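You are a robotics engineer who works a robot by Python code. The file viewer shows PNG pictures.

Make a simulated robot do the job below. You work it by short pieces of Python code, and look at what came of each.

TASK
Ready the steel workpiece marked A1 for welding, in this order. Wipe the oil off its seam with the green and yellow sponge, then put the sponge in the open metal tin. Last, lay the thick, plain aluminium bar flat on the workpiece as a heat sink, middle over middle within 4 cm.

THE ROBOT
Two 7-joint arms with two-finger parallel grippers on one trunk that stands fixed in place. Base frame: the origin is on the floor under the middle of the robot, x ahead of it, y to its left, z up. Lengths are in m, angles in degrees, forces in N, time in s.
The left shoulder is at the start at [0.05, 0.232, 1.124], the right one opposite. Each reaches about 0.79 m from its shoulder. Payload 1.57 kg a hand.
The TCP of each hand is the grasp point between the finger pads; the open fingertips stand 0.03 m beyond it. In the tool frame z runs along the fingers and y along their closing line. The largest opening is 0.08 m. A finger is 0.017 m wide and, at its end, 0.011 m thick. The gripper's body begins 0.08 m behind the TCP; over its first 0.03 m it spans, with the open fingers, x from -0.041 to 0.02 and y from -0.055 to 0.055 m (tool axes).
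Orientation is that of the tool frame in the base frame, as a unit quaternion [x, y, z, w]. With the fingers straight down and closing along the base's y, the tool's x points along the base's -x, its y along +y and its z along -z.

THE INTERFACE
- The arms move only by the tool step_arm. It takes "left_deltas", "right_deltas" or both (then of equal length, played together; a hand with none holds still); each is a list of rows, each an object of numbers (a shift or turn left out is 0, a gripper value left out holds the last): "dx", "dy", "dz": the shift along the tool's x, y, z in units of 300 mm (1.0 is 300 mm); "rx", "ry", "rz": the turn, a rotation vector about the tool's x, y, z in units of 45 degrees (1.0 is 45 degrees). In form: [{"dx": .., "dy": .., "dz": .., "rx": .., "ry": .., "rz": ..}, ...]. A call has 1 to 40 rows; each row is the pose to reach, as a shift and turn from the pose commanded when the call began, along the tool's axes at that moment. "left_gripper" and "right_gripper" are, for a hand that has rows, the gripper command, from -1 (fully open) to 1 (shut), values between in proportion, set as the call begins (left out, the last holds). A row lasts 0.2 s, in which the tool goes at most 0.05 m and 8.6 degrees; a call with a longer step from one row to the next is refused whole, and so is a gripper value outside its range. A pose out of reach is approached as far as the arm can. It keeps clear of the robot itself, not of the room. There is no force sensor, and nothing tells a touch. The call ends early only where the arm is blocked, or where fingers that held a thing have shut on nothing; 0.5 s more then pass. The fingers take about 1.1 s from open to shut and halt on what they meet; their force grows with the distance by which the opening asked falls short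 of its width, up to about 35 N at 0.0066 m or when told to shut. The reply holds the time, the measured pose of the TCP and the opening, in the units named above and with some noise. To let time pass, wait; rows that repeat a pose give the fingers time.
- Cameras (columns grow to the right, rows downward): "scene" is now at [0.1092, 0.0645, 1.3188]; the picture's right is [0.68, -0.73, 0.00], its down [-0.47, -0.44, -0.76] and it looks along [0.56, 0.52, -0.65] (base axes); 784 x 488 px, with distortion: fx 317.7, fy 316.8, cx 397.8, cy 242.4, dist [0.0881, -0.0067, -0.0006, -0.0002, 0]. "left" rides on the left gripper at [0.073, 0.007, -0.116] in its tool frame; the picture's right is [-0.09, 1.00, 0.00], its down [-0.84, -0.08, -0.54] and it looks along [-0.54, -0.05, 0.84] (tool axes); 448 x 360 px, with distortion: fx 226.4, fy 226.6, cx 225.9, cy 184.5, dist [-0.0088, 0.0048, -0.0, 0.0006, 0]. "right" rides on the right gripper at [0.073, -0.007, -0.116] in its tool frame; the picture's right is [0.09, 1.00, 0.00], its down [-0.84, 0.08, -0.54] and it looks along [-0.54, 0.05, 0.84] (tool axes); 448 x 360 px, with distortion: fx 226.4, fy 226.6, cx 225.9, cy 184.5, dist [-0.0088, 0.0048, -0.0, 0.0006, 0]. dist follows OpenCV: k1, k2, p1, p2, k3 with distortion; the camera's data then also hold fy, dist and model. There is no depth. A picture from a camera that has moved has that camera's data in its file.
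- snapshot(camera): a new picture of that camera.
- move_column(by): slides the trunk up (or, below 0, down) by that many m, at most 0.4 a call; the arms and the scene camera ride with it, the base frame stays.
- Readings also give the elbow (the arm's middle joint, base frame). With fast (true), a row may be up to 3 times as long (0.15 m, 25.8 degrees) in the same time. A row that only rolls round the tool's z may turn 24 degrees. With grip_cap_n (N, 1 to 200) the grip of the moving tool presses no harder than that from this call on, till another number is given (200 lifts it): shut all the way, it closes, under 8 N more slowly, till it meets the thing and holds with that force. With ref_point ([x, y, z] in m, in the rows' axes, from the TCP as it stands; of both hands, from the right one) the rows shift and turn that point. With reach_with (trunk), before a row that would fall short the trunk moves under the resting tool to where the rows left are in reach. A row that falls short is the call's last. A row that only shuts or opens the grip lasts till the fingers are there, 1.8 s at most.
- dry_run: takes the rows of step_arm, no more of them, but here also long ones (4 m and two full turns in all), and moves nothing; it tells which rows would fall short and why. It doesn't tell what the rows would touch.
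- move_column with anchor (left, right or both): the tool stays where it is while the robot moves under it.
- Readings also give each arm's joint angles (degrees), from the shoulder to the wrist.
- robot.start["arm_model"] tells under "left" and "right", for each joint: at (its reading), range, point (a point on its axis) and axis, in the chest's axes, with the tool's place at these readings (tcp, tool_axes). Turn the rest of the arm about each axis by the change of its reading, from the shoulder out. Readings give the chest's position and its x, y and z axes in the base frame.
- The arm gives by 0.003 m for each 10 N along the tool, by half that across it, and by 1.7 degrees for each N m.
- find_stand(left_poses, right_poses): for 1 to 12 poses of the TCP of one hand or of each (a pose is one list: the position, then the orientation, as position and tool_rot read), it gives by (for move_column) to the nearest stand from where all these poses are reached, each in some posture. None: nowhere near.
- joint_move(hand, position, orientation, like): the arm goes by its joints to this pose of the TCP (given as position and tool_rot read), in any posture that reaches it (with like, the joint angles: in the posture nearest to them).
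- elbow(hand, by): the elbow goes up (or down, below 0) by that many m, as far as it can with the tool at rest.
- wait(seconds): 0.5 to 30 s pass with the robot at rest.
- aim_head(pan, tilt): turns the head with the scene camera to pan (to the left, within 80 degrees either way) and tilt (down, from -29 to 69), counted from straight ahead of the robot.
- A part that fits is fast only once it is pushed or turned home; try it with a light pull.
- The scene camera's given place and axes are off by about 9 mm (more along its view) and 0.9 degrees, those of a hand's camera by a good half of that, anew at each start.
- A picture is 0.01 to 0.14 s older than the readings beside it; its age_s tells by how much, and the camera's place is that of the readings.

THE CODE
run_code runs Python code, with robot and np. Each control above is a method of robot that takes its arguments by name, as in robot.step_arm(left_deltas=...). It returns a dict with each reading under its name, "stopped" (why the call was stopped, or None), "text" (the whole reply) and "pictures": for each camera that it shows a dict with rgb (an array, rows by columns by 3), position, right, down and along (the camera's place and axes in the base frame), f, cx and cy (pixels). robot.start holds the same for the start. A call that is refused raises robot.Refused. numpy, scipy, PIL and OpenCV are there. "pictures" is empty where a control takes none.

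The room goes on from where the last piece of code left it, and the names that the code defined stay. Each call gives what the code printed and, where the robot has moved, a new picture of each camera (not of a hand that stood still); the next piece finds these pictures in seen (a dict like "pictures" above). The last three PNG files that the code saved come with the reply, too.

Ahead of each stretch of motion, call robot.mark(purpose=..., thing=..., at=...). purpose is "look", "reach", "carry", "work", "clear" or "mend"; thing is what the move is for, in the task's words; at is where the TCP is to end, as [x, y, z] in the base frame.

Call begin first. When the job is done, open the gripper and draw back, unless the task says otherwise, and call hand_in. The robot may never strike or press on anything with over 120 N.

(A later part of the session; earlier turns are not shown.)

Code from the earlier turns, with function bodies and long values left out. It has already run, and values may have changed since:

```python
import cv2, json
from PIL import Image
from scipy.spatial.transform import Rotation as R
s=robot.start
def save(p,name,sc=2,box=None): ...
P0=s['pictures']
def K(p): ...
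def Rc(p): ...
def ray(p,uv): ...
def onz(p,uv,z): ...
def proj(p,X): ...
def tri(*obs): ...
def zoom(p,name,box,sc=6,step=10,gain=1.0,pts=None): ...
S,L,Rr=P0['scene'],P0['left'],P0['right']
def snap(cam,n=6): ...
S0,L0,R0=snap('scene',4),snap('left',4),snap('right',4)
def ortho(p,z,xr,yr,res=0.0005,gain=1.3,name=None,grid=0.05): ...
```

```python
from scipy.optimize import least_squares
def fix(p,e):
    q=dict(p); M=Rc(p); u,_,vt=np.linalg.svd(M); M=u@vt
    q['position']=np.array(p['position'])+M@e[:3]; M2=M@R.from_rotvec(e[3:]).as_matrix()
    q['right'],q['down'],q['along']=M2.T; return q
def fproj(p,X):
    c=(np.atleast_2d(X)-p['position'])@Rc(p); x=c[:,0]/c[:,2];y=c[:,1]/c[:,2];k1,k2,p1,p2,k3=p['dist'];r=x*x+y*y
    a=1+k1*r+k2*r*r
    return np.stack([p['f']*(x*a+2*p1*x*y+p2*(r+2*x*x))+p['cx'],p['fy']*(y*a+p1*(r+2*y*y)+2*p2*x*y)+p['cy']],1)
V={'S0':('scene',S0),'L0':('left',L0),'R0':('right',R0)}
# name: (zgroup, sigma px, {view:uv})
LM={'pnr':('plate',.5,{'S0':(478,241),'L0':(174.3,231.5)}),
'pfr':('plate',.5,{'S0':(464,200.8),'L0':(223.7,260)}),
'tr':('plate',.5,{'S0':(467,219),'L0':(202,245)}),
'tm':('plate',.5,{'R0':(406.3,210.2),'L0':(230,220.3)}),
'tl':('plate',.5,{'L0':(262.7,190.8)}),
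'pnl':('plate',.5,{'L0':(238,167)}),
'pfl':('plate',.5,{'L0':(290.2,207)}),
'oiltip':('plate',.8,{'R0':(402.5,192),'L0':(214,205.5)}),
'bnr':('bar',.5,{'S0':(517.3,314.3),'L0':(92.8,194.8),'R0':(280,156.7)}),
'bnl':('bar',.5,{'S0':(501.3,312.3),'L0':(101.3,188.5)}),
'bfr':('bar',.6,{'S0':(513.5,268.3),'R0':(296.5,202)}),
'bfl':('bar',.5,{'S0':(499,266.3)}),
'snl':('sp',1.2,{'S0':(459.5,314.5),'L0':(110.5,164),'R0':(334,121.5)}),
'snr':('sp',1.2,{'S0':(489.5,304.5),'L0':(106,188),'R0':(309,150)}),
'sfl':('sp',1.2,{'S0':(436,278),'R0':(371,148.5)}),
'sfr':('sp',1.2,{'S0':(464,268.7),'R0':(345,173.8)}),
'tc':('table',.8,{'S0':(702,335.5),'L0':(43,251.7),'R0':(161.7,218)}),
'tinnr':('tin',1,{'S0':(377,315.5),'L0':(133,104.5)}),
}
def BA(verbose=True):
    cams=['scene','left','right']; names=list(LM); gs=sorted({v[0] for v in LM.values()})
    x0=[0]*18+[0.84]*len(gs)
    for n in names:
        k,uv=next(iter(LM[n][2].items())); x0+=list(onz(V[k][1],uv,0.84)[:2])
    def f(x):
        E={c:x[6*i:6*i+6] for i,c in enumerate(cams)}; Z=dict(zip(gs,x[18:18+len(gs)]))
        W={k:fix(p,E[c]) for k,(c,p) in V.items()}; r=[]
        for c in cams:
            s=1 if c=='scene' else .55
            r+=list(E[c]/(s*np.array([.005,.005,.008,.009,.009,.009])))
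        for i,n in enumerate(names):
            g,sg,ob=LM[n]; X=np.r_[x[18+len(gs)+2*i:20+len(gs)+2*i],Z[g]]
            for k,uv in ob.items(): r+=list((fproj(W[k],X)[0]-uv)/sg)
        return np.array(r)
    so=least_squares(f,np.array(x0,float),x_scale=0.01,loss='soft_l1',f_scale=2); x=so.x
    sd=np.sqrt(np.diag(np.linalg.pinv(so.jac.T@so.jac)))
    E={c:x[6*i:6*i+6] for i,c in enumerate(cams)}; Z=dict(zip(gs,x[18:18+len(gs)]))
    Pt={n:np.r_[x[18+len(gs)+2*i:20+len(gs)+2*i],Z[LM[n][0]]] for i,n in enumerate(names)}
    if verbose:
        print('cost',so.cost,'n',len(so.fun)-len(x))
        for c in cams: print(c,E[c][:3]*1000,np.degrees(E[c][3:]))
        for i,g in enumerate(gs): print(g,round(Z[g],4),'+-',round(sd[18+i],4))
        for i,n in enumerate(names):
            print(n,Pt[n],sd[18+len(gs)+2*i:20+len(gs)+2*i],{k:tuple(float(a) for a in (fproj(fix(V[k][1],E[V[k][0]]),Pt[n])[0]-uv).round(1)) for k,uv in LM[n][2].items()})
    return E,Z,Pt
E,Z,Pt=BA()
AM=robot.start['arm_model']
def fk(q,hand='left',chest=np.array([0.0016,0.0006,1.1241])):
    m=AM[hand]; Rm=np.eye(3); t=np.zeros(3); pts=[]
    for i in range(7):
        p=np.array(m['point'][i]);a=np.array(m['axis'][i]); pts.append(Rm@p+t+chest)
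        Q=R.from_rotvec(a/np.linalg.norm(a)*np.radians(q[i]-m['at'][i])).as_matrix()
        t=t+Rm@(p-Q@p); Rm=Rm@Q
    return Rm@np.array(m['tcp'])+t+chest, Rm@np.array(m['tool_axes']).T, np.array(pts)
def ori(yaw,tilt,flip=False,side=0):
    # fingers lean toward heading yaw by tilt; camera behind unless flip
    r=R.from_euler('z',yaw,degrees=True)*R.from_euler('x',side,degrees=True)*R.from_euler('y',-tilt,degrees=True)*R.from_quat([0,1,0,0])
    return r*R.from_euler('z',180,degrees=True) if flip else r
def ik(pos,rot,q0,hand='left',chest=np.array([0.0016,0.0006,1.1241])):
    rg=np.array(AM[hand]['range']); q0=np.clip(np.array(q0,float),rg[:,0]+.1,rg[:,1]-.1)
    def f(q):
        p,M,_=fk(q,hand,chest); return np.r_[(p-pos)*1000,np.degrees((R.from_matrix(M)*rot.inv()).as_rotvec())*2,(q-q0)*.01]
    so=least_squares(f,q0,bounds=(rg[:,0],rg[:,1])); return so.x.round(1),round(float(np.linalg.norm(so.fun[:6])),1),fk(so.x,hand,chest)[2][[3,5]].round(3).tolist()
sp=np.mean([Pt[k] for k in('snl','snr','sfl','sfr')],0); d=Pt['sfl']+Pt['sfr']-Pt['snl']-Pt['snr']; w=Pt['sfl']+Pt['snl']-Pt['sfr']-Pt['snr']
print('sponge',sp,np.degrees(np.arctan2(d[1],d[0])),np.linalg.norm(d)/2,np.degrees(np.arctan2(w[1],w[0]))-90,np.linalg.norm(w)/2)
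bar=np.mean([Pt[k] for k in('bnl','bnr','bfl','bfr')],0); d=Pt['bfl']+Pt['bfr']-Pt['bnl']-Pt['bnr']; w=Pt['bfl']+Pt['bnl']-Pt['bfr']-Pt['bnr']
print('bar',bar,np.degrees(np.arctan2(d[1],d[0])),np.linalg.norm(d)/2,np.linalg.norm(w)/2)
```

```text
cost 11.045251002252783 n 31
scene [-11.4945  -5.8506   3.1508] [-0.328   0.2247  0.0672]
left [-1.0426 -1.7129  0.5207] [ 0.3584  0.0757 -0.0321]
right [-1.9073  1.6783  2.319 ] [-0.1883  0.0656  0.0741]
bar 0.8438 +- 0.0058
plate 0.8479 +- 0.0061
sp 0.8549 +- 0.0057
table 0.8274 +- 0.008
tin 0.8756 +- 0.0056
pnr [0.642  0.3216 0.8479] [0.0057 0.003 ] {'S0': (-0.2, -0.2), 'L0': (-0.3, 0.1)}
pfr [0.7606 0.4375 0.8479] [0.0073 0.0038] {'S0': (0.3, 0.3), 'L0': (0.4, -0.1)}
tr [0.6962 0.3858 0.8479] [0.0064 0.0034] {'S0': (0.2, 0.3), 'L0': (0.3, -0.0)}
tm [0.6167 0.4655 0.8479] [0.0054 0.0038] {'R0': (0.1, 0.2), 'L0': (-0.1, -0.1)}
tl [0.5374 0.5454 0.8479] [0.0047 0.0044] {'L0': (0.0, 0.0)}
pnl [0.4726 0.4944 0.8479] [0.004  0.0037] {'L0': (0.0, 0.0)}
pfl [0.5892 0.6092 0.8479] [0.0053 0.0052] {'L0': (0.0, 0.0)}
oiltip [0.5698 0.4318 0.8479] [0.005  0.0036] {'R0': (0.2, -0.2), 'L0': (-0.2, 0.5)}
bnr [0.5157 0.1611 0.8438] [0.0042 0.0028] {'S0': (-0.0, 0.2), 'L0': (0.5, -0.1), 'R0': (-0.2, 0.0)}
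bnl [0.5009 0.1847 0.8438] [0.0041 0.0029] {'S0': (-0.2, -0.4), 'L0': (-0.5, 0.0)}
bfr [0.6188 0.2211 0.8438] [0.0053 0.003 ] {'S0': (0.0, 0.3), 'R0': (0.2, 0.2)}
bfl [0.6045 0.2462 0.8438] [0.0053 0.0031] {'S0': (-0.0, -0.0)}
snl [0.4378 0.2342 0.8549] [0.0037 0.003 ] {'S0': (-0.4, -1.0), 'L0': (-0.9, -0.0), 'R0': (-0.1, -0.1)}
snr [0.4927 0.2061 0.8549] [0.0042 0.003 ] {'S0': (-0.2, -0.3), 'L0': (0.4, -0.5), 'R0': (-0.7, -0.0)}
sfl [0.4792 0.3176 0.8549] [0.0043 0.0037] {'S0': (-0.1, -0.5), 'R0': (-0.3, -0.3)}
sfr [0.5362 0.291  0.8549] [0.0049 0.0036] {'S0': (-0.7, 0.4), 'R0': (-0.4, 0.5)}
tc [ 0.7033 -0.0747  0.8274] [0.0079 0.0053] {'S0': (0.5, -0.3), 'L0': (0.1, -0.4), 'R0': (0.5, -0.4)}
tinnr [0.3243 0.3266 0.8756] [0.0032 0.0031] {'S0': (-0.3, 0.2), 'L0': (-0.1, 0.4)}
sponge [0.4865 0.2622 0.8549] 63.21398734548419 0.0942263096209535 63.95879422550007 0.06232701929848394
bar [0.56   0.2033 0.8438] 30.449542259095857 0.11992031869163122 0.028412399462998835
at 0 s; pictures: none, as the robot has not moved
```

```python
Lf=fix(L0,E['left'])
tin=np.array([onz(Lf,uv,Z['tin']) for uv in[(132,104.5),(176,49),(245.5,125.5),(199.5,166)]]);print(tin,tin.mean(0),[np.linalg.norm(tin[i]-tin[i-1]).round(3) for i in range(4)],np.degrees(np.arctan2(*(tin[3]+tin[2]-tin[0]-tin[1])[[1,0]])))
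cmd={'left':(np.array(s['left_position']),R.from_quat(s['left_tool_rot'])),'right':(np.array(s['right_position']),R.from_quat(s['right_tool_rot']))}
def rows(hand,poses):
    p0,r0=cmd[hand]; out=[]
    for p,r in poses:
        d=r0.inv().apply(np.array(p)-p0)/0.3; v=np.degrees((r0.inv()*r).as_rotvec())/45
        out.append(dict(zip(('dx','dy','dz','rx','ry','rz'),map(float,np.r_[d,v]))))
    return out
q=s['left_joint angles']
for tilt in (15,20,25):
    print('tilt',tilt)
    seq=[((.45,.25,.98),63.5),((.483,.255,.862),63.5),((.52,.3,.95),55),((.665,.40,.885),45),((.63,.45,.885),45),((.57,.47,.885),45),((.35,.41,.97),37),((.35,.41,.87),37),((.35,.41,.97),37),((.53,.19,.95),30),((.553,.2,.86),30),((.605,.455,.88),0)]
    qq=q
    for p,y in seq:
        o=ik(np.array(p),ori(y,tilt),qq);qq=o[0];print(p,y,*o)
    print(robot.dry_run(left_deltas=rows('left',[(p,ori(y,tilt)) for p,y in seq]))['text'])
```

```text
[[0.3235 0.3252 0.8756]
 [0.252  0.4151 0.8756]
 [0.3768 0.5123 0.8756]
 [0.4486 0.4198 0.8756]] [0.3502 0.4181 0.8756] [np.float64(0.157), np.float64(0.115), np.float64(0.158), np.float64(0.117)] 37.51123476134569
tilt 15
(0.45, 0.25, 0.98) 63.5 [143.1 -23.  147.  112.4  67.4  52.1 172. ] 51.8 [[0.23, 0.128, 1.334], [0.397, 0.299, 1.177]]
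(0.483, 0.255, 0.862) 63.5 [121.5 -23.  147.  102.   79.2  43.  172. ] 40.8 [[0.295, 0.128, 1.254], [0.439, 0.285, 1.064]]
(0.52, 0.3, 0.95) 55 [132.  -23.  145.4 100.4  66.3  40.  172. ] 28.4 [[0.267, 0.128, 1.296], [0.449, 0.289, 1.145]]
(0.665, 0.4, 0.885) 45 [ 91.3  -8.3 105.2  49.7  90.   57.6 172. ] 31.1 [[0.346, 0.209, 1.125], [0.573, 0.375, 1.077]]
(0.63, 0.45, 0.885) 45 [ 90.1  -4.2 100.8  50.1  90.   62.8 172. ] 18.6 [[0.347, 0.231, 1.121], [0.559, 0.417, 1.082]]
(0.57, 0.47, 0.885) 45 [ 90.9  -6.8  99.8  60.5  86.6  67.2 171.2] 0.0 [[0.346, 0.217, 1.126], [0.532, 0.432, 1.088]]
(0.35, 0.41, 0.97) 37 [134.8 -23.  123.8 126.4  74.3  49.  126.3] 0.0 [[0.256, 0.133, 1.312], [0.307, 0.377, 1.173]]
(0.35, 0.41, 0.87) 37 [119.9 -17.8 131.  126.3 100.1  43.2 109.2] 0.0 [[0.305, 0.157, 1.255], [0.307, 0.377, 1.073]]
(0.35, 0.41, 0.97) 37 [134.9 -23.  123.8 126.4  74.3  49.  126.3] 0.0 [[0.256, 0.133, 1.312], [0.307, 0.377, 1.173]]
(0.53, 0.19, 0.95) 30 [125.9 -23.  147.   79.6  56.6  63.5 172. ] 41.4 [[0.285, 0.128, 1.272], [0.521, 0.238, 1.157]]
(0.553, 0.2, 0.86) 30 [113.4 -23.  147.   75.6  60.5  50.6 172. ] 29.7 [[0.311, 0.128, 1.218], [0.531, 0.228, 1.066]]
(0.605, 0.455, 0.88) 0 [104.5  10.1 140.5  46.7  50.7  55.5 135.6] 0.0 [[0.334, 0.297, 1.181], [0.551, 0.455, 1.083]]
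left hand would fall short: row 1, 2, 3, 4, 5, 6, 7, 10, 11, 12 (row 1: the arm would meet the robot's body; short by 0.127 m and 26.0 degrees; another posture of the arm reaches the last pose; with reach_with the robot looks for a place from which the rows are in reach)
tilt 20
(0.45, 0.25, 0.98) 63.5 [143.2 -23.  147.  112.5  67.4  50.9 172. ] 57.6 [[0.23, 0.128, 1.335], [0.397, 0.299, 1.178]]
(0.483, 0.255, 0.862) 63.5 [121.4 -23.  147.  101.9  79.1  41.9 172. ] 47.1 [[0.295, 0.128, 1.253], [0.44, 0.285, 1.063]]
(0.52, 0.3, 0.95) 55 [132.9 -23.  147.  101.6  66.2  36.  172. ] 28.7 [[0.265, 0.128, 1.299], [0.445, 0.284, 1.143]]
(0.665, 0.4, 0.885) 45 [ 91.2 -10.8 105.4  52.9  90.   53.5 172. ] 26.7 [[0.344, 0.196, 1.125], [0.569, 0.365, 1.072]]
(0.63, 0.45, 0.885) 45 [ 89.9  -7.1 101.   54.   90.   58.5 172. ] 14.2 [[0.346, 0.216, 1.12], [0.555, 0.406, 1.078]]
(0.57, 0.47, 0.885) 45 [ 91.3 -10.6 101.   67.   88.8  61.  167.8] 0.0 [[0.345, 0.198, 1.127], [0.519, 0.419, 1.082]]
(0.35, 0.41, 0.97) 37 [138.4 -23.  127.3 130.5  80.9  42.5 120.2] 0.0 [[0.245, 0.132, 1.323], [0.293, 0.367, 1.167]]
(0.35, 0.41, 0.87) 37 [119.2 -19.7 131.7 129.9 111.7  42.9 100.4] 0.0 [[0.305, 0.148, 1.25], [0.293, 0.367, 1.067]]
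(0.35, 0.41, 0.97) 37 [138.4 -23.  127.3 130.5  80.9  42.5 120.2] 0.0 [[0.245, 0.132, 1.323], [0.293, 0.367, 1.167]]
(0.53, 0.19, 0.95) 30 [126.1 -23.  147.   80.   57.   62.2 172. ] 48.6 [[0.284, 0.128, 1.273], [0.52, 0.24, 1.157]]
(0.553, 0.2, 0.86) 30 [113.4 -23.  147.   75.8  60.9  49.3 172. ] 36.8 [[0.311, 0.128, 1.218], [0.53, 0.229, 1.065]]
(0.605, 0.455, 0.88) 0 [108.2   9.8 143.6  55.   54.   47.6 128.6] 0.0 [[0.33, 0.295, 1.199], [0.533, 0.455, 1.077]]
left hand would fall short: row 1, 2, 3, 4, 5, 6, 7, 10, 11, 12 (row 1: joint 2, 3, 7 at its end (1 is at the shoulder); short by 0.125 m and 27.0 degrees; another posture of the arm reaches the last pose; with reach_with the robot looks for a place from which the rows are in reach)
tilt 25
(0.45, 0.25, 0.98) 63.5 [143.4 -23.  147.  112.6  67.3  49.8 172. ] 64.1 [[0.229, 0.128, 1.335], [0.396, 0.299, 1.178]]
(0.483, 0.255, 0.862) 63.5 [121.4 -23.  147.  101.8  78.9  40.7 172. ] 54.1 [[0.295, 0.128, 1.253], [0.44, 0.285, 1.063]]
(0.52, 0.3, 0.95) 55 [132.8 -23.  147.  101.6  66.3  34.8 172. ] 31.4 [[0.265, 0.128, 1.299], [0.445, 0.284, 1.142]]
(0.665, 0.4, 0.885) 45 [ 91.1 -13.4 105.9  56.2  90.   48.8 172. ] 22.8 [[0.343, 0.183, 1.124], [0.564, 0.354, 1.067]]
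(0.63, 0.45, 0.885) 45 [ 89.8 -10.1 101.6  57.9  90.   53.6 172. ] 10.2 [[0.345, 0.2, 1.119], [0.55, 0.393, 1.072]]
(0.57, 0.47, 0.885) 45 [ 91.7 -14.  102.6  72.7  91.4  54.6 164.3] 0.0 [[0.342, 0.18, 1.129], [0.507, 0.407, 1.075]]
(0.35, 0.41, 0.97) 37 [141.  -23.  130.3 134.4  90.5  37.4 111.4] 0.0 [[0.236, 0.132, 1.331], [0.279, 0.357, 1.16]]
(0.35, 0.41, 0.87) 37 [117.8 -21.6 132.3 133.3 123.7  44.2  92.1] 0.0 [[0.305, 0.138, 1.242], [0.279, 0.357, 1.06]]
(0.35, 0.41, 0.97) 37 [141.  -23.  130.3 134.4  90.5  37.4 111.3] 0.0 [[0.236, 0.132, 1.331], [0.279, 0.357, 1.16]]
(0.53, 0.19, 0.95) 30 [126.3 -23.  147.   80.4  57.4  60.9 172. ] 56.3 [[0.284, 0.128, 1.273], [0.519, 0.241, 1.157]]
(0.553, 0.2, 0.86) 30 [113.4 -23.  147.   75.9  61.2  47.9 172. ] 44.6 [[0.311, 0.128, 1.218], [0.529, 0.229, 1.064]]
(0.605, 0.455, 0.88) 0 [111.4  10.6 147.   61.7  58.5  40.4 120.5] 0.0 [[0.325, 0.298, 1.213], [0.516, 0.455, 1.07]]
left hand would fall short: row 1, 2, 3, 4, 5, 6, 7, 10, 11, 12 (row 1: joint 2, 3, 7 at its end (1 is at the shoulder); short by 0.128 m and 27.0 degrees; another posture of the arm reaches the last pose; with reach_with the robot looks for a place from which the rows are in reach)
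at 0 s; pictures: scene
```

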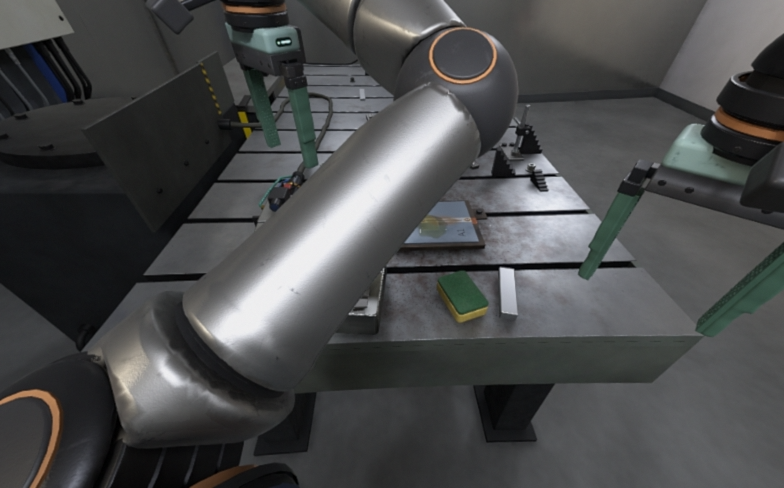

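```python
for flip in (False,True):
  for tilt in (20,25):
    print('tilt',tilt,'flip',flip)
    seq=[((.46,.22,.97),63.5),((.483,.255,.862),63.5),((.52,.3,.95),55),((.665,.40,.885),45),((.63,.45,.885),45),((.57,.47,.885),45),((.35,.41,.97),37),((.35,.41,.87),37),((.53,.19,.95),30),((.553,.2,.86),30),((.605,.455,.88),0),((.605,.455,.88),-45)]
    qq=[70,30,-70,90,-100,70,60 if not flip else -120]
    for p,y in seq:
        o=ik(np.array(p),ori(y,tilt,flip),qq);qq=o[0];print(p,y,*o)
```

```text
tilt 20 flip False
(0.46, 0.22, 0.97) 63.5 [  94.8   39.6  -87.8  104.5 -101.2  106.3  -54.3] 0.0 [[0.29, 0.405, 1.145], [0.428, 0.156, 1.167]]
(0.483, 0.255, 0.862) 63.5 [  84.4   42.5  -94.9   99.  -112.6   92.5  -58.6] 0.0 [[0.281, 0.417, 1.1], [0.451, 0.191, 1.059]]
(0.52, 0.3, 0.95) 55 [  93.5   46.7  -90.5   93.  -107.2   95.6  -80. ] 0.0 [[0.268, 0.433, 1.137], [0.479, 0.241, 1.147]]
(0.665, 0.4, 0.885) 45 [  85.6   22.8  -89.1   22.6 -105.5   72.  -132.3] 0.0 [[0.33, 0.328, 1.103], [0.614, 0.349, 1.082]]
(0.63, 0.45, 0.885) 45 [  85.3   38.3  -89.6   42.3 -106.3   72.8 -128. ] 0.0 [[0.294, 0.399, 1.104], [0.579, 0.399, 1.082]]
(0.57, 0.47, 0.885) 45 [  85.1   54.6  -90.3   67.1 -108.3   74.5 -119.4] 0.0 [[0.238, 0.461, 1.108], [0.519, 0.419, 1.082]]
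(0.35, 0.41, 0.97) 37 [  92.5   92.2  -82.5  130.5 -102.9   92.4 -106. ] 0.0 [[0.06, 0.528, 1.127], [0.293, 0.367, 1.167]]
(0.35, 0.41, 0.87) 37 [  81.2   91.7  -94.4  130.  -118.4   75.6  -99.7] 0.0 [[0.063, 0.528, 1.121], [0.293, 0.367, 1.067]]
(0.53, 0.19, 0.95) 30 [  92.4   35.4  -88.9   94.1 -107.9   91.8  -92. ] 0.0 [[0.303, 0.387, 1.135], [0.468, 0.154, 1.147]]
(0.553, 0.2, 0.86) 30 [  83.7   33.6  -93.4   86.5 -115.    81.   -93.7] 0.0 [[0.306, 0.379, 1.095], [0.491, 0.164, 1.057]]
(0.605, 0.455, 0.88) 0 [  88.2   52.5  -97.5   58.   -90.1   61.2 -172. ] 4.5 [[0.246, 0.454, 1.115], [0.529, 0.448, 1.076]]
(0.605, 0.455, 0.88) -45 [ 114.8   52.1 -147.    80.5  -98.3   28.2 -172. ] 64.1 [[0.231, 0.458, 1.188], [0.474, 0.418, 1.044]]
tilt 25 flip False
(0.46, 0.22, 0.97) 63.5 [  97.    37.8  -91.7  105.7 -103.3  107.2  -51.7] 0.0 [[0.295, 0.397, 1.153], [0.42, 0.141, 1.16]]
(0.483, 0.255, 0.862) 63.5 [  86.6   40.5  -99.2  100.2 -115.2   93.6  -54.8] 0.0 [[0.288, 0.409, 1.107], [0.443, 0.176, 1.052]]
(0.52, 0.3, 0.95) 55 [  95.9   46.1  -95.    95.9 -110.3   95.   -76.3] 0.0 [[0.269, 0.431, 1.145], [0.469, 0.227, 1.14]]
(0.665, 0.4, 0.885) 45 [  86.2   28.7  -93.8   36.7 -108.6   69.5 -122.1] 0.0 [[0.319, 0.357, 1.105], [0.602, 0.337, 1.075]]
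(0.63, 0.45, 0.885) 45 [  86.5   41.6  -94.3   50.9 -109.4   69.4 -120.6] 0.0 [[0.285, 0.413, 1.108], [0.567, 0.387, 1.075]]
(0.57, 0.47, 0.885) 45 [  87.1   56.5  -95.2   72.7 -112.3   71.2 -113.3] 0.0 [[0.231, 0.467, 1.113], [0.507, 0.407, 1.075]]
(0.35, 0.41, 0.97) 37 [  95.1   93.6  -86.2  134.4 -108.4   91.  -103.5] 0.0 [[0.053, 0.528, 1.126], [0.279, 0.357, 1.16]]
(0.35, 0.41, 0.87) 37 [  83.4   92.5  -98.8  133.3 -125.9   75.   -95.3] 0.0 [[0.058, 0.528, 1.12], [0.279, 0.357, 1.06]]
(0.53, 0.19, 0.95) 30 [  93.2   35.7  -91.1   97.8 -112.3   91.2  -88.2] 0.0 [[0.302, 0.388, 1.138], [0.453, 0.146, 1.14]]
(0.553, 0.2, 0.86) 30 [  84.4   33.9  -96.    90.1 -120.1   80.5  -89. ] 0.0 [[0.306, 0.38, 1.097], [0.476, 0.156, 1.05]]
(0.605, 0.455, 0.88) 0 [  87.5   55.7  -97.4   62.3  -90.5   56.1 -172. ] 0.9 [[0.234, 0.465, 1.114], [0.516, 0.454, 1.07]]
(0.605, 0.455, 0.88) -45 [ 114.6   54.4 -147.    81.3  -99.5   23.4 -172. ] 62.9 [[0.223, 0.466, 1.184], [0.465, 0.428, 1.038]]
tilt 20 flip True
(0.46, 0.22, 0.97) 63.5 [ 139.1   16.  -147.   129.  -111.    61.5 -172. ] 74.5 [[0.252, 0.303, 1.329], [0.32, 0.136, 1.109]]
(0.483, 0.255, 0.862) 63.5 [ 116.6   24.3 -147.   118.3 -126.1   65.2 -172. ] 69.5 [[0.303, 0.344, 1.231], [0.358, 0.166, 1.014]]
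(0.52, 0.3, 0.95) 55 [ 125.5   31.  -147.   120.5 -131.7   70.5 -172. ] 104.0 [[0.271, 0.375, 1.26], [0.366, 0.19, 1.064]]
(0.665, 0.4, 0.885) 45 [  79.7   27.6 -147.     2.  -164.   -64.7 -172. ] 95.4 [[0.31, 0.359, 1.06], [0.558, 0.497, 1.024]]
(0.63, 0.45, 0.885) 45 [  79.5   33.3 -147.     2.  -164.   -69.6 -172. ] 95.5 [[0.297, 0.385, 1.062], [0.53, 0.546, 1.027]]
(0.57, 0.47, 0.885) 45 [  79.    38.5 -147.     2.  -164.   -81.2 -172. ] 102.5 [[0.281, 0.407, 1.062], [0.499, 0.59, 1.029]]
(0.35, 0.41, 0.97) 37 [  90.5   55.4 -147.    26.3 -164.  -115.  -172. ] 192.7 [[0.228, 0.469, 1.109], [0.427, 0.653, 1.02]]
(0.35, 0.41, 0.87) 37 [  67.5   43.5 -147.     2.  -164.  -115.  -172. ] 171.9 [[0.25, 0.427, 1.024], [0.441, 0.628, 0.954]]
(0.53, 0.19, 0.95) 30 [  85.8   12.9 -147.     2.  -164.  -106.6 -164.5] 142.7 [[0.339, 0.288, 1.086], [0.616, 0.357, 1.074]]
(0.553, 0.2, 0.86) 30 [  76.8   13.7 -147.     2.  -164.   -91.8 -172. ] 129.1 [[0.329, 0.292, 1.042], [0.6, 0.364, 0.987]]
(0.605, 0.455, 0.88) 0 [  80.    34.5 -147.     2.  -164.   -78.8 -172. ] 129.5 [[0.294, 0.39, 1.065], [0.524, 0.557, 1.033]]
(0.605, 0.455, 0.88) -45 [  81.4   33.8 -147.     2.  -164.   -84.1 -172. ] 194.9 [[0.297, 0.388, 1.07], [0.53, 0.551, 1.043]]
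tilt 25 flip True
(0.46, 0.22, 0.97) 63.5 [ 138.6   13.  -147.   128.4 -110.1   64.  -172. ] 71.0 [[0.256, 0.288, 1.33], [0.319, 0.127, 1.103]]
(0.483, 0.255, 0.862) 63.5 [ 115.8   21.7 -147.   117.5 -125.    68.5 -172. ] 66.2 [[0.309, 0.331, 1.23], [0.357, 0.157, 1.009]]
(0.52, 0.3, 0.95) 55 [ 124.7   28.8 -147.   120.  -131.1   73.6 -172. ] 99.9 [[0.278, 0.365, 1.26], [0.365, 0.182, 1.059]]
(0.665, 0.4, 0.885) 45 [  79.6   27.4 -147.     2.  -164.   -63.1 -172. ] 98.9 [[0.311, 0.358, 1.059], [0.559, 0.495, 1.022]]
(0.63, 0.45, 0.885) 45 [  79.4   33.1 -147.     2.  -164.   -68.2 -172. ] 99.4 [[0.297, 0.384, 1.061], [0.53, 0.545, 1.026]]
(0.57, 0.47, 0.885) 45 [  79.    38.4 -147.     2.  -164.   -80.  -172. ] 107.8 [[0.282, 0.407, 1.062], [0.499, 0.589, 1.028]]
(0.35, 0.41, 0.97) 37 [  89.9   54.7 -147.    24.  -164.  -115.  -172. ] 199.4 [[0.231, 0.467, 1.107], [0.429, 0.655, 1.025]]
(0.35, 0.41, 0.87) 37 [  67.8   43.7 -147.     2.  -164.  -115.  -172. ] 179.1 [[0.249, 0.428, 1.025], [0.44, 0.629, 0.957]]
(0.53, 0.19, 0.95) 30 [  85.8   13.  -147.     2.  -164.  -105.4 -167.5] 150.1 [[0.339, 0.288, 1.086], [0.616, 0.358, 1.074]]
(0.553, 0.2, 0.86) 30 [  76.8   13.6 -147.     2.  -164.   -90.7 -172. ] 136.1 [[0.329, 0.291, 1.042], [0.6, 0.364, 0.987]]
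(0.605, 0.455, 0.88) 0 [  80.    34.4 -147.     2.  -164.   -77.5 -172. ] 130.8 [[0.294, 0.39, 1.064], [0.525, 0.556, 1.033]]
(0.605, 0.455, 0.88) -45 [  81.4   33.8 -147.     2.  -164.   -83.1 -172. ] 194.0 [[0.297, 0.387, 1.07], [0.53, 0.551, 1.043]]
at 0 s; pictures: none, as the robot has not moved
```

```python
q0=np.array(s['left_joint angles'])
def sweep(qa,qb,pr=False):
    T=[fk(qa+(qb-qa)*t) for t in np.linspace(0,1,21)]
    P=np.array([t[0] for t in T]); a,b=P[0],P[-1]; u=np.clip((P-a)@(b-a)/((b-a)@(b-a)),0,1)
    dev=np.linalg.norm(P-a-u[:,None]*(b-a),axis=1).max()
    if pr:
        for t in T[::2]: print('tcp',t[0].round(3),'z',t[1][:,2].round(2),'x',t[1][:,0].round(2),'elb',t[2][3].round(3),'wr',t[2][5].round(3))
    return round(dev,3),round(P[:,2].min(),3),round(min(t[2][3][2] for t in T),3)
def ik3(pos,rot,j3,q0):
    def f(q):
        p,M,_=fk(q); return np.r_[(p-pos)*1000,np.degrees((R.from_matrix(M)*rot.inv()).as_rotvec())*2,q[2]-j3]
    return least_squares(f,q0).x
for pos,yaw in(((.485,.28,.95),63.5),((.5,.32,1.0),63.5),((.52,.36,1.0),63.5),((.52,.36,1.05),63.5)):
  for flip in (True,False):
    for j3 in (-40,-55,-70,-85):
        qb=ik3(np.array(pos),ori(yaw,23,flip),j3,[90,40,-88,100,-100,100,125 if flip else -55])
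        print(pos,flip,qb.round(0),sweep(q0,qb))
```

```text
(0.485, 0.28, 0.95) True [  57.   32.  -40.  101. -143.  128.   96.] (np.float64(0.338), np.float64(0.95), np.float64(0.998))
(0.485, 0.28, 0.95) True [  67.   40.  -55.  101. -128.  121.  106.] (np.float64(0.362), np.float64(0.95), np.float64(1.041))
(0.485, 0.28, 0.95) True [  78.   44.  -70.  101. -118.  113.  112.] (np.float64(0.391), np.float64(0.95), np.float64(1.083))
(0.485, 0.28, 0.95) True [  89.   46.  -85.  101. -111.  105.  116.] (np.float64(0.422), np.float64(0.95), np.float64(1.122))
(0.485, 0.28, 0.95) False [  57.   32.  -40.  101. -143.  128.  -84.] (np.float64(0.338), np.float64(0.95), np.float64(0.998))
(0.485, 0.28, 0.95) False [  67.   40.  -55.  101. -128.  121.  -74.] (np.float64(0.362), np.float64(0.95), np.float64(1.041))
(0.485, 0.28, 0.95) False [  78.   44.  -70.  101. -118.  113.  -68.] (np.float64(0.391), np.float64(0.95), np.float64(1.083))
(0.485, 0.28, 0.95) False [  89.   46.  -85.  101. -111.  105.  -64.] (np.float64(0.422), np.float64(0.95), np.float64(1.122))
(0.5, 0.32, 1.0) True [  65.   37.  -40.   96. -138.  128.   91.] (np.float64(0.343), np.float64(1.0), np.float64(1.037))
(0.5, 0.32, 1.0) True [  75.   43.  -55.   96. -125.  121.   99.] (np.float64(0.367), np.float64(1.0), np.float64(1.076))
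(0.5, 0.32, 1.0) True [  85.   47.  -70.   96. -115.  114.  103.] (np.float64(0.395), np.float64(1.0), np.float64(1.112))
(0.5, 0.32, 1.0) True [  96.   49.  -85.   96. -107.  106.  106.] (np.float64(0.424), np.float64(1.0), np.float64(1.147))
(0.5, 0.32, 1.0) False [  65.   37.  -40.   96. -138.  128.  -89.] (np.float64(0.343), np.float64(1.0), np.float64(1.037))
(0.5, 0.32, 1.0) False [  75.   43.  -55.   96. -125.  121.  -81.] (np.float64(0.367), np.float64(1.0), np.float64(1.076))
(0.5, 0.32, 1.0) False [  85.   47.  -70.   96. -115.  114.  -77.] (np.float64(0.395), np.float64(1.0), np.float64(1.113))
(0.5, 0.32, 1.0) False [  96.   49.  -85.   96. -107.  106.  -74.] (np.float64(0.424), np.float64(1.0), np.float64(1.147))
(0.52, 0.36, 1.0) True [  67.   40.  -40.   89. -139.  123.   84.] (np.float64(0.348), np.float64(1.0), np.float64(1.046))
(0.52, 0.36, 1.0) True [  76.   46.  -55.   89. -127.  116.   91.] (np.float64(0.371), np.float64(1.0), np.float64(1.081))
(0.52, 0.36, 1.0) True [  85.   49.  -70.   89. -117.  110.   95.] (np.float64(0.398), np.float64(1.0), np.float64(1.114))
(0.52, 0.36, 1.0) True [  96.   51.  -85.   89. -110.  104.   98.] (np.float64(0.427), np.float64(1.0), np.float64(1.146))
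(0.52, 0.36, 1.0) False [  67.   40.  -40.   89. -139.  123.  -96.] (np.float64(0.348), np.float64(1.0), np.float64(1.046))
(0.52, 0.36, 1.0) False [  76.   46.  -55.   89. -127.  116.  -89.] (np.float64(0.371), np.float64(1.0), np.float64(1.081))
(0.52, 0.36, 1.0) False [  85.   49.  -70.   89. -117.  110.  -85.] (np.float64(0.398), np.float64(1.0), np.float64(1.114))
(0.52, 0.36, 1.0) False [  96.   51.  -85.   89. -110.  104.  -82.] (np.float64(0.427), np.float64(1.0), np.float64(1.146))
(0.52, 0.36, 1.05) True [  74.   38.  -40.   86. -138.  128.   81.] (np.float64(0.353), np.float64(1.05), np.float64(1.074))
(0.52, 0.36, 1.05) True [  83.   44.  -55.   86. -125.  121.   88.] (np.float64(0.375), np.float64(1.05), np.float64(1.107))
(0.52, 0.36, 1.05) True [  92.   47.  -70.   86. -115.  115.   92.] (np.float64(0.402), np.float64(1.05), np.float64(1.139))
(0.52, 0.36, 1.05) True [ 102.   49.  -85.   86. -107.  108.   95.] (np.float64(0.431), np.float64(1.05), np.float64(1.169))
(0.52, 0.36, 1.05) False [  74.   38.  -40.   86. -138.  128.  -99.] (np.float64(0.353), np.float64(1.05), np.float64(1.074))
(0.52, 0.36, 1.05) False [  83.   44.  -55.   86. -125.  121.  -92.] (np.float64(0.375), np.float64(1.05), np.float64(1.107))
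(0.52, 0.36, 1.05) False [  92.   47.  -70.   86. -115.  115.  -88.] (np.float64(0.402), np.float64(1.05), np.float64(1.139))
(0.52, 0.36, 1.05) False [ 102.   49.  -85.   86. -107.  108.  -85.] (np.float64(0.431), np.float64(1.05), np.float64(1.169))
at 0 s; pictures: none, as the robot has not moved
```

```python
from scipy.optimize import minimize
TILT=25
rg=np.array(AM['left']['range'])
for flip in (True,False):
    qb=ik3(np.array([.485,.275,.96]),ori(63.5,TILT,flip),-82,[90,40,-88,100,-100,100,125 if flip else -55]); print(qb.round(1))
    def cost(qm):
        Q=np.r_[np.linspace(q0,qm,9),np.linspace(qm,qb,9)[1:]]; T=[fk(q) for q in Q]
        P=np.array([t[0] for t in T]); Rs=R.from_matrix([t[1] for t in T]); ez=min(t[2][3][2] for t in T)
        return np.linalg.norm(np.diff(P,axis=0),axis=1).sum()+0.08*(Rs[1:]*Rs[:-1].inv()).magnitude().sum()+20*max(0,1.0-ez)+20*max(0,1.03-P[8,2])+0.0003*(np.abs(qm-q0).sum()+np.abs(qm-qb).sum())
    for j3 in (-10,10):
        so=minimize(cost,[75,20,j3,70,-10,105,105 if flip else 10],bounds=[(a+4,b-4) for a,b in rg],method='Powell',options={'maxfev':700})
        print(flip,so.x.round(1),so.fun,sweep(q0,so.x),sweep(so.x,qb))
    if flip: qm,qe=so.x,qb; sweep(q0,qm,True); sweep(qm,qb,True)
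```

```text
[  87.7   44.2  -82.   101.9 -112.8  108.7  116. ]
True [ 45.2  47.6  10.8 101.9 -46.6 111.   87.3] 1.5292583474340486 (np.float64(0.235), np.float64(1.143), np.float64(1.0)) (np.float64(0.071), np.float64(0.96), np.float64(1.0))
True [ 48.3  44.2  10.  101.9 -43.4 111.   87.3] 1.5318384882571532 (np.float64(0.229), np.float64(1.145), np.float64(1.0)) (np.float64(0.08), np.float64(0.96), np.float64(1.0))
tcp [0.324 0.483 1.15 ] z [ 0. -0. -1.] x [-1.  0. -0.] elb [0.318 0.22  1.251] wr [0.324 0.484 1.36 ]
tcp [0.255 0.503 1.145] z [-0.27  0.01 -0.96] x [-0.94 -0.21  0.26] elb [0.33  0.245 1.222] wr [0.312 0.501 1.347]
tcp [0.192 0.505 1.158] z [-0.52 -0.03 -0.85] x [-0.77 -0.41  0.48] elb [0.337 0.27  1.19 ] wr [0.301 0.512 1.337]
tcp [0.145 0.489 1.185] z [-0.71 -0.13 -0.69] x [-0.51 -0.58  0.63] elb [0.338 0.294 1.159] wr [0.293 0.517 1.331]
tcp [0.118 0.46  1.221] z [-0.82 -0.27 -0.51] x [-0.19 -0.7   0.68] elb [0.334 0.318 1.127] wr [0.289 0.517 1.327]
tcp [0.115 0.42  1.255] z [-0.84 -0.44 -0.33] x [ 0.15 -0.76  0.63] elb [0.325 0.341 1.098] wr [0.291 0.512 1.324]
tcp [0.135 0.376 1.28 ] z [-0.78 -0.6  -0.19] x [ 0.46 -0.74  0.49] elb [0.311 0.363 1.07 ] wr [0.298 0.503 1.319]
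tcp [0.173 0.333 1.288] z [-0.65 -0.75 -0.11] x [ 0.71 -0.65  0.28] elb [0.293 0.384 1.046] wr [0.309 0.491 1.31 ]
tcp [0.223 0.295 1.274] z [-0.49 -0.87 -0.11] x [ 0.87 -0.49  0.03] elb [0.271 0.404 1.026] wr [0.325 0.477 1.297]
tcp [0.274 0.268 1.237] z [-0.32 -0.93 -0.19] x [ 0.94 -0.28 -0.21] elb [0.247 0.423 1.011] wr [0.342 0.463 1.277]
tcp [0.32  0.254 1.181] z [-0.19 -0.93 -0.33] x [ 0.91 -0.04 -0.4 ] elb [0.221 0.44  1.   ] wr [0.359 0.449 1.25 ]
tcp [0.32  0.254 1.181] z [-0.19 -0.93 -0.33] x [ 0.91 -0.04 -0.4 ] elb [0.221 0.44  1.   ] wr [0.359 0.449 1.25 ]
tcp [0.344 0.23  1.159] z [-0.17 -0.88 -0.45] x [ 0.88  0.07 -0.47] elb [0.231 0.438 1.011] wr [0.38  0.414 1.253]
tcp [0.365 0.21  1.134] z [-0.15 -0.81 -0.57] x [ 0.84  0.2  -0.5 ] elb [0.24  0.436 1.022] wr [0.396 0.379 1.254]
tcp [0.384 0.195 1.107] z [-0.12 -0.71 -0.69] x [ 0.8   0.34 -0.5 ] elb [0.248 0.434 1.033] wr [0.41  0.345 1.251]
tcp [0.401 0.187 1.078] z [-0.09 -0.6  -0.8 ] x [ 0.75  0.48 -0.45] elb [0.255 0.431 1.045] wr [0.42  0.313 1.246]
tcp [0.417 0.186 1.05 ] z [-0.06 -0.46 -0.89] x [ 0.71  0.61 -0.36] elb [0.261 0.429 1.057] wr [0.428 0.283 1.236]
tcp [0.432 0.192 1.024] z [-0.01 -0.31 -0.95] x [ 0.66  0.71 -0.24] elb [0.266 0.428 1.069] wr [0.434 0.257 1.224]
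tcp [0.446 0.205 1.001] z [ 0.03 -0.14 -0.99] x [ 0.61  0.79 -0.09] elb [0.27  0.426 1.081] wr [0.439 0.234 1.208]
tcp [0.46  0.224 0.982] z [ 0.08  0.04 -1.  ] x [0.54 0.84 0.08] elb [0.273 0.425 1.093] wr [0.442 0.216 1.191]
tcp [0.473 0.247 0.968] z [ 0.14  0.21 -0.97] x [0.48 0.84 0.25] elb [0.275 0.424 1.106] wr [0.444 0.203 1.171]
tcp [0.485 0.275 0.96 ] z [ 0.19  0.38 -0.91] x [0.4  0.81 0.42] elb [0.277 0.424 1.118] wr [0.445 0.196 1.15 ]
[  87.7   44.2  -82.   101.9 -112.8  108.7  -64. ]
False [ 85.2  44.2 -16.5 140.   -7.5 111.  -25.2] 1.4127426801647656 (np.float64(0.166), np.float64(1.134), np.float64(1.125)) (np.float64(0.111), np.float64(0.96), np.float64(1.118))
False [ 82.2  44.2 -12.6 140.   -7.  111.  -24.8] 1.4130438793641884 (np.float64(0.162), np.float64(1.135), np.float64(1.115)) (np.float64(0.112), np.float64(0.96), np.float64(1.115))
at 0 s; pictures: none, as the robot has not moved
```

```python
qb=qe
def cost(qm):
    Q=np.r_[np.linspace(q0,qm,7),np.linspace(qm,qb,7)[1:]]; T=[fk(q) for q in Q]
    P=np.array([t[0] for t in T]); Rs=R.from_matrix([t[1] for t in T]); ez=min(t[2][3][2] for t in T)
    return np.linalg.norm(np.diff(P,axis=0),axis=1).sum()+0.1*(Rs[1:]*Rs[:-1].inv()).magnitude().sum()+500*max(0,1.015-ez)**2+500*max(0,1.03-P[6,2])**2
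for j3 in (-25,0,25):
    b=[(a+4,b-4) for a,b in rg]; b[2]=(j3-1,j3+1); b[3]=(30,90)
    so=minimize(lambda x:100*cost(x),[75,20,j3,55,j3,105,100],bounds=b,method='L-BFGS-B',options={'maxiter':40})
    print(so.x.round(1),so.fun,sweep(q0,so.x,j3==0),sweep(so.x,qb,j3==0), fk(so.x)[0])
    if j3==0: qm=so.x
```

```text
[ 56.5  55.4 -24.   90.  -56.4 111.   42.7] 150.27567184195442 (np.float64(0.284), np.float64(1.069), np.float64(1.043)) (np.float64(0.035), np.float64(0.958), np.float64(1.043)) [0.3949 0.2645 1.0689]
tcp [0.324 0.483 1.15 ] z [ 0. -0. -1.] x [-1.  0. -0.] elb [0.318 0.22  1.251] wr [0.324 0.484 1.36 ]
tcp [0.25  0.509 1.147] z [-0.3   0.02 -0.95] x [-0.94 -0.15  0.3 ] elb [0.331 0.251 1.218] wr [0.314 0.505 1.347]
tcp [0.184 0.513 1.167] z [-0.58 -0.03 -0.82] x [-0.77 -0.3   0.56] elb [0.337 0.282 1.183] wr [0.305 0.52  1.338]
tcp [0.138 0.497 1.204] z [-0.78 -0.15 -0.61] x [-0.51 -0.43  0.75] elb [0.335 0.312 1.148] wr [0.301 0.528 1.332]
tcp [0.12  0.464 1.247] z [-0.87 -0.31 -0.38] x [-0.18 -0.51  0.84] elb [0.326 0.341 1.114] wr [0.302 0.53  1.327]
tcp [0.132 0.422 1.285] z [-0.85 -0.5  -0.17] x [ 0.16 -0.55  0.82] elb [0.311 0.369 1.084] wr [0.31  0.527 1.321]
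tcp [0.172 0.377 1.304] z [-0.72 -0.69 -0.03] x [ 0.47 -0.52  0.71] elb [0.289 0.395 1.057] wr [0.323 0.522 1.311]
tcp [0.229 0.337 1.296] z [-0.53 -0.85  0.01] x [ 0.72 -0.44  0.53] elb [0.263 0.419 1.037] wr [0.341 0.515 1.294]
tcp [0.292 0.309 1.257] z [-0.33 -0.94 -0.06] x [ 0.89 -0.33  0.32] elb [0.234 0.441 1.022] wr [0.36  0.507 1.27 ]
tcp [0.345 0.3   1.19 ] z [-0.16 -0.96 -0.22] x [ 0.98 -0.19  0.11] elb [0.204 0.461 1.015] wr [0.379 0.501 1.237]
tcp [0.377 0.31  1.103] z [-0.07 -0.89 -0.44] x [ 1.   -0.04 -0.08] elb [0.173 0.479 1.015] wr [0.393 0.498 1.196]
tcp [0.377 0.31  1.103] z [-0.07 -0.89 -0.44] x [ 1.   -0.04 -0.08] elb [0.173 0.479 1.015] wr [0.393 0.498 1.196]
tcp [0.392 0.291 1.079] z [-0.09 -0.83 -0.55] x [ 0.98  0.03 -0.21] elb [0.187 0.473 1.02 ] wr [0.412 0.464 1.195]
tcp [0.404 0.274 1.055] z [-0.11 -0.74 -0.66] x [ 0.94  0.13 -0.3 ] elb [0.2   0.468 1.026] wr [0.428 0.43  1.194]
tcp [0.414 0.26  1.033] z [-0.12 -0.64 -0.76] x [ 0.9   0.25 -0.35] elb [0.213 0.462 1.033] wr [0.44  0.394 1.193]
tcp [0.424 0.251 1.013] z [-0.12 -0.52 -0.85] x [ 0.86  0.38 -0.35] elb [0.225 0.457 1.042] wr [0.448 0.359 1.191]
tcp [0.433 0.246 0.995] z [-0.1  -0.38 -0.92] x [ 0.81  0.51 -0.3 ] elb [0.236 0.451 1.052] wr [0.454 0.326 1.188]
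tcp [0.442 0.245 0.98 ] z [-0.07 -0.23 -0.97] x [ 0.75  0.63 -0.2 ] elb [0.247 0.445 1.063] wr [0.456 0.293 1.184]
tcp [0.452 0.248 0.969] z [-0.02 -0.08 -1.  ] x [ 0.68  0.73 -0.07] elb [0.256 0.44  1.075] wr [0.456 0.264 1.178]
tcp [0.462 0.254 0.961] z [ 0.04  0.08 -1.  ] x [0.61 0.79 0.09] elb [0.264 0.434 1.089] wr [0.454 0.237 1.17 ]
tcp [0.473 0.263 0.958] z [ 0.11  0.23 -0.97] x [0.51 0.82 0.26] elb [0.271 0.429 1.103] wr [0.45  0.214 1.161]
tcp [0.485 0.275 0.96 ] z [ 0.19  0.38 -0.91] x [0.4  0.81 0.42] elb [0.277 0.424 1.118] wr [0.445 0.196 1.15 ]
[ 40.9  56.6   1.   90.  -51.1 111.   42.2] 146.01206563249448 (np.float64(0.244), np.float64(1.103), np.float64(1.014)) (np.float64(0.045), np.float64(0.958), np.float64(1.015)) [0.3775 0.3105 1.1027]
[ 64.7  -2.9  26.   90.   41.8 111.  121. ] 150.96616591988158 (np.float64(0.043), np.float64(1.147), np.float64(1.015)) (np.float64(0.321), np.float64(0.96), np.float64(1.015)) [0.2771 0.4421 1.1827]
at 0 s; pictures: none, as the robot has not moved
```

```python
res={}
for flip in (True,False):
    qb=ik3(np.array([.485,.275,.96]),ori(63.5,TILT,flip),-82,[90,40,-88,100,67,-108,-64 if flip else 116]); print(flip,qb.round(1),sweep(q0,qb,flip))
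    for x0 in ([75,20,0,55,65,0,(qb[6]+87)/2],[90,40,-100,70,65,-30,qb[6]],[100,0,100,70,65,0,87]):
        b=[(a+4,b-4) for a,b in rg]; b[3]=(15,115)
        so=minimize(lambda x:100*cost(x),x0,bounds=b,method='L-BFGS-B',options={'maxiter':40})
        print(so.x.round(1),round(so.fun),sweep(q0,so.x),sweep(so.x,qb), fk(so.x)[0])
        res[(flip,x0[2])]=(so.x,qb)
```

```text
tcp [0.324 0.483 1.15 ] z [ 0. -0. -1.] x [-1.  0. -0.] elb [0.318 0.22  1.251] wr [0.324 0.484 1.36 ]
tcp [0.255 0.589 1.228] z [-0.12  0.54 -0.83] x [-0.99  0.02  0.15] elb [0.321 0.243 1.243] wr [0.28  0.476 1.403]
tcp [0.174 0.627 1.361] z [-0.36  0.85 -0.38] x [-0.87 -0.17  0.46] elb [0.324 0.265 1.234] wr [0.25  0.448 1.44 ]
tcp [0.122 0.573 1.513] z [-0.55  0.81  0.22] x [-0.54 -0.54  0.65] elb [0.325 0.287 1.223] wr [0.237 0.404 1.468]
tcp [0.132 0.44  1.634] z [-0.53  0.43  0.73] x [-0.   -0.86  0.5 ] elb [0.324 0.307 1.21 ] wr [0.244 0.351 1.481]
tcp [0.215 0.271 1.677] z [-0.26 -0.12  0.96] x [ 0.52 -0.85  0.04] elb [0.322 0.327 1.197] wr [0.269 0.296 1.476]
tcp [0.345 0.125 1.617] z [ 0.18 -0.58  0.8 ] x [ 0.78 -0.41 -0.47] elb [0.318 0.346 1.182] wr [0.308 0.246 1.449]
tcp [0.475 0.049 1.465] z [ 0.58 -0.75  0.31] x [ 0.68  0.25 -0.69] elb [0.312 0.365 1.166] wr [0.353 0.208 1.401]
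tcp [0.555 0.064 1.266] z [ 0.75 -0.58 -0.31] x [ 0.41  0.79 -0.46] elb [0.303 0.385 1.15 ] wr [0.397 0.185 1.332]
tcp [0.556 0.153 1.08 ] z [ 0.6  -0.14 -0.79] x [0.27 0.96 0.04] elb [0.292 0.404 1.133] wr [0.43  0.181 1.246]
tcp [0.485 0.275 0.96 ] z [ 0.19  0.38 -0.91] x [0.4  0.81 0.42] elb [0.277 0.424 1.118] wr [0.445 0.196 1.15 ]
True [  87.7   44.2  -82.   101.9   67.2 -108.7  -64. ] (np.float64(0.589), np.float64(0.96), np.float64(1.118))
[ -2.8  92.5 -41.8 109.6  39.4 111.  -66.7] 179 (np.float64(0.233), np.float64(1.095), np.float64(1.011)) (np.float64(0.116), np.float64(0.888), np.float64(1.037)) [0.2629 0.334  1.0952]
[ 26.5  66.7  30.6  33.8 155.5 -90.2 -13.8] 188 (np.float64(0.181), np.float64(1.139), np.float64(1.012)) (np.float64(0.063), np.float64(0.957), np.float64(1.031)) [0.3788 0.6677 1.1854]
[ 26.5  66.7  30.6  33.8 155.5 -90.1 -13.8] 188 (np.float64(0.181), np.float64(1.139), np.float64(1.012)) (np.float64(0.063), np.float64(0.957), np.float64(1.031)) [0.3789 0.6677 1.1853]
False [  87.7   44.2  -82.   101.9   67.2 -108.7  116. ] (np.float64(0.589), np.float64(0.96), np.float64(1.118))
[ 61.6  28.1 -27.2  21.8  48.  111.   97.1] 187 (np.float64(0.141), np.float64(1.15), np.float64(1.014)) (np.float64(0.316), np.float64(0.96), np.float64(1.014)) [0.5002 0.4771 1.1606]
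[ 22.7  68.9  41.1  27.7 136.  -82.3  77.1] 177 (np.float64(0.143), np.float64(1.13), np.float64(1.01)) (np.float64(0.079), np.float64(0.959), np.float64(1.034)) [0.3781 0.737  1.1375]
[ 22.4  69.1  36.5  28.8 142.9 -79.7  77.8] 176 (np.float64(0.139), np.float64(1.133), np.float64(1.01)) (np.float64(0.078), np.float64(0.957), np.float64(1.034)) [0.3857 0.7351 1.1463]
at 0 s; pictures: none, as the robot has not moved
```

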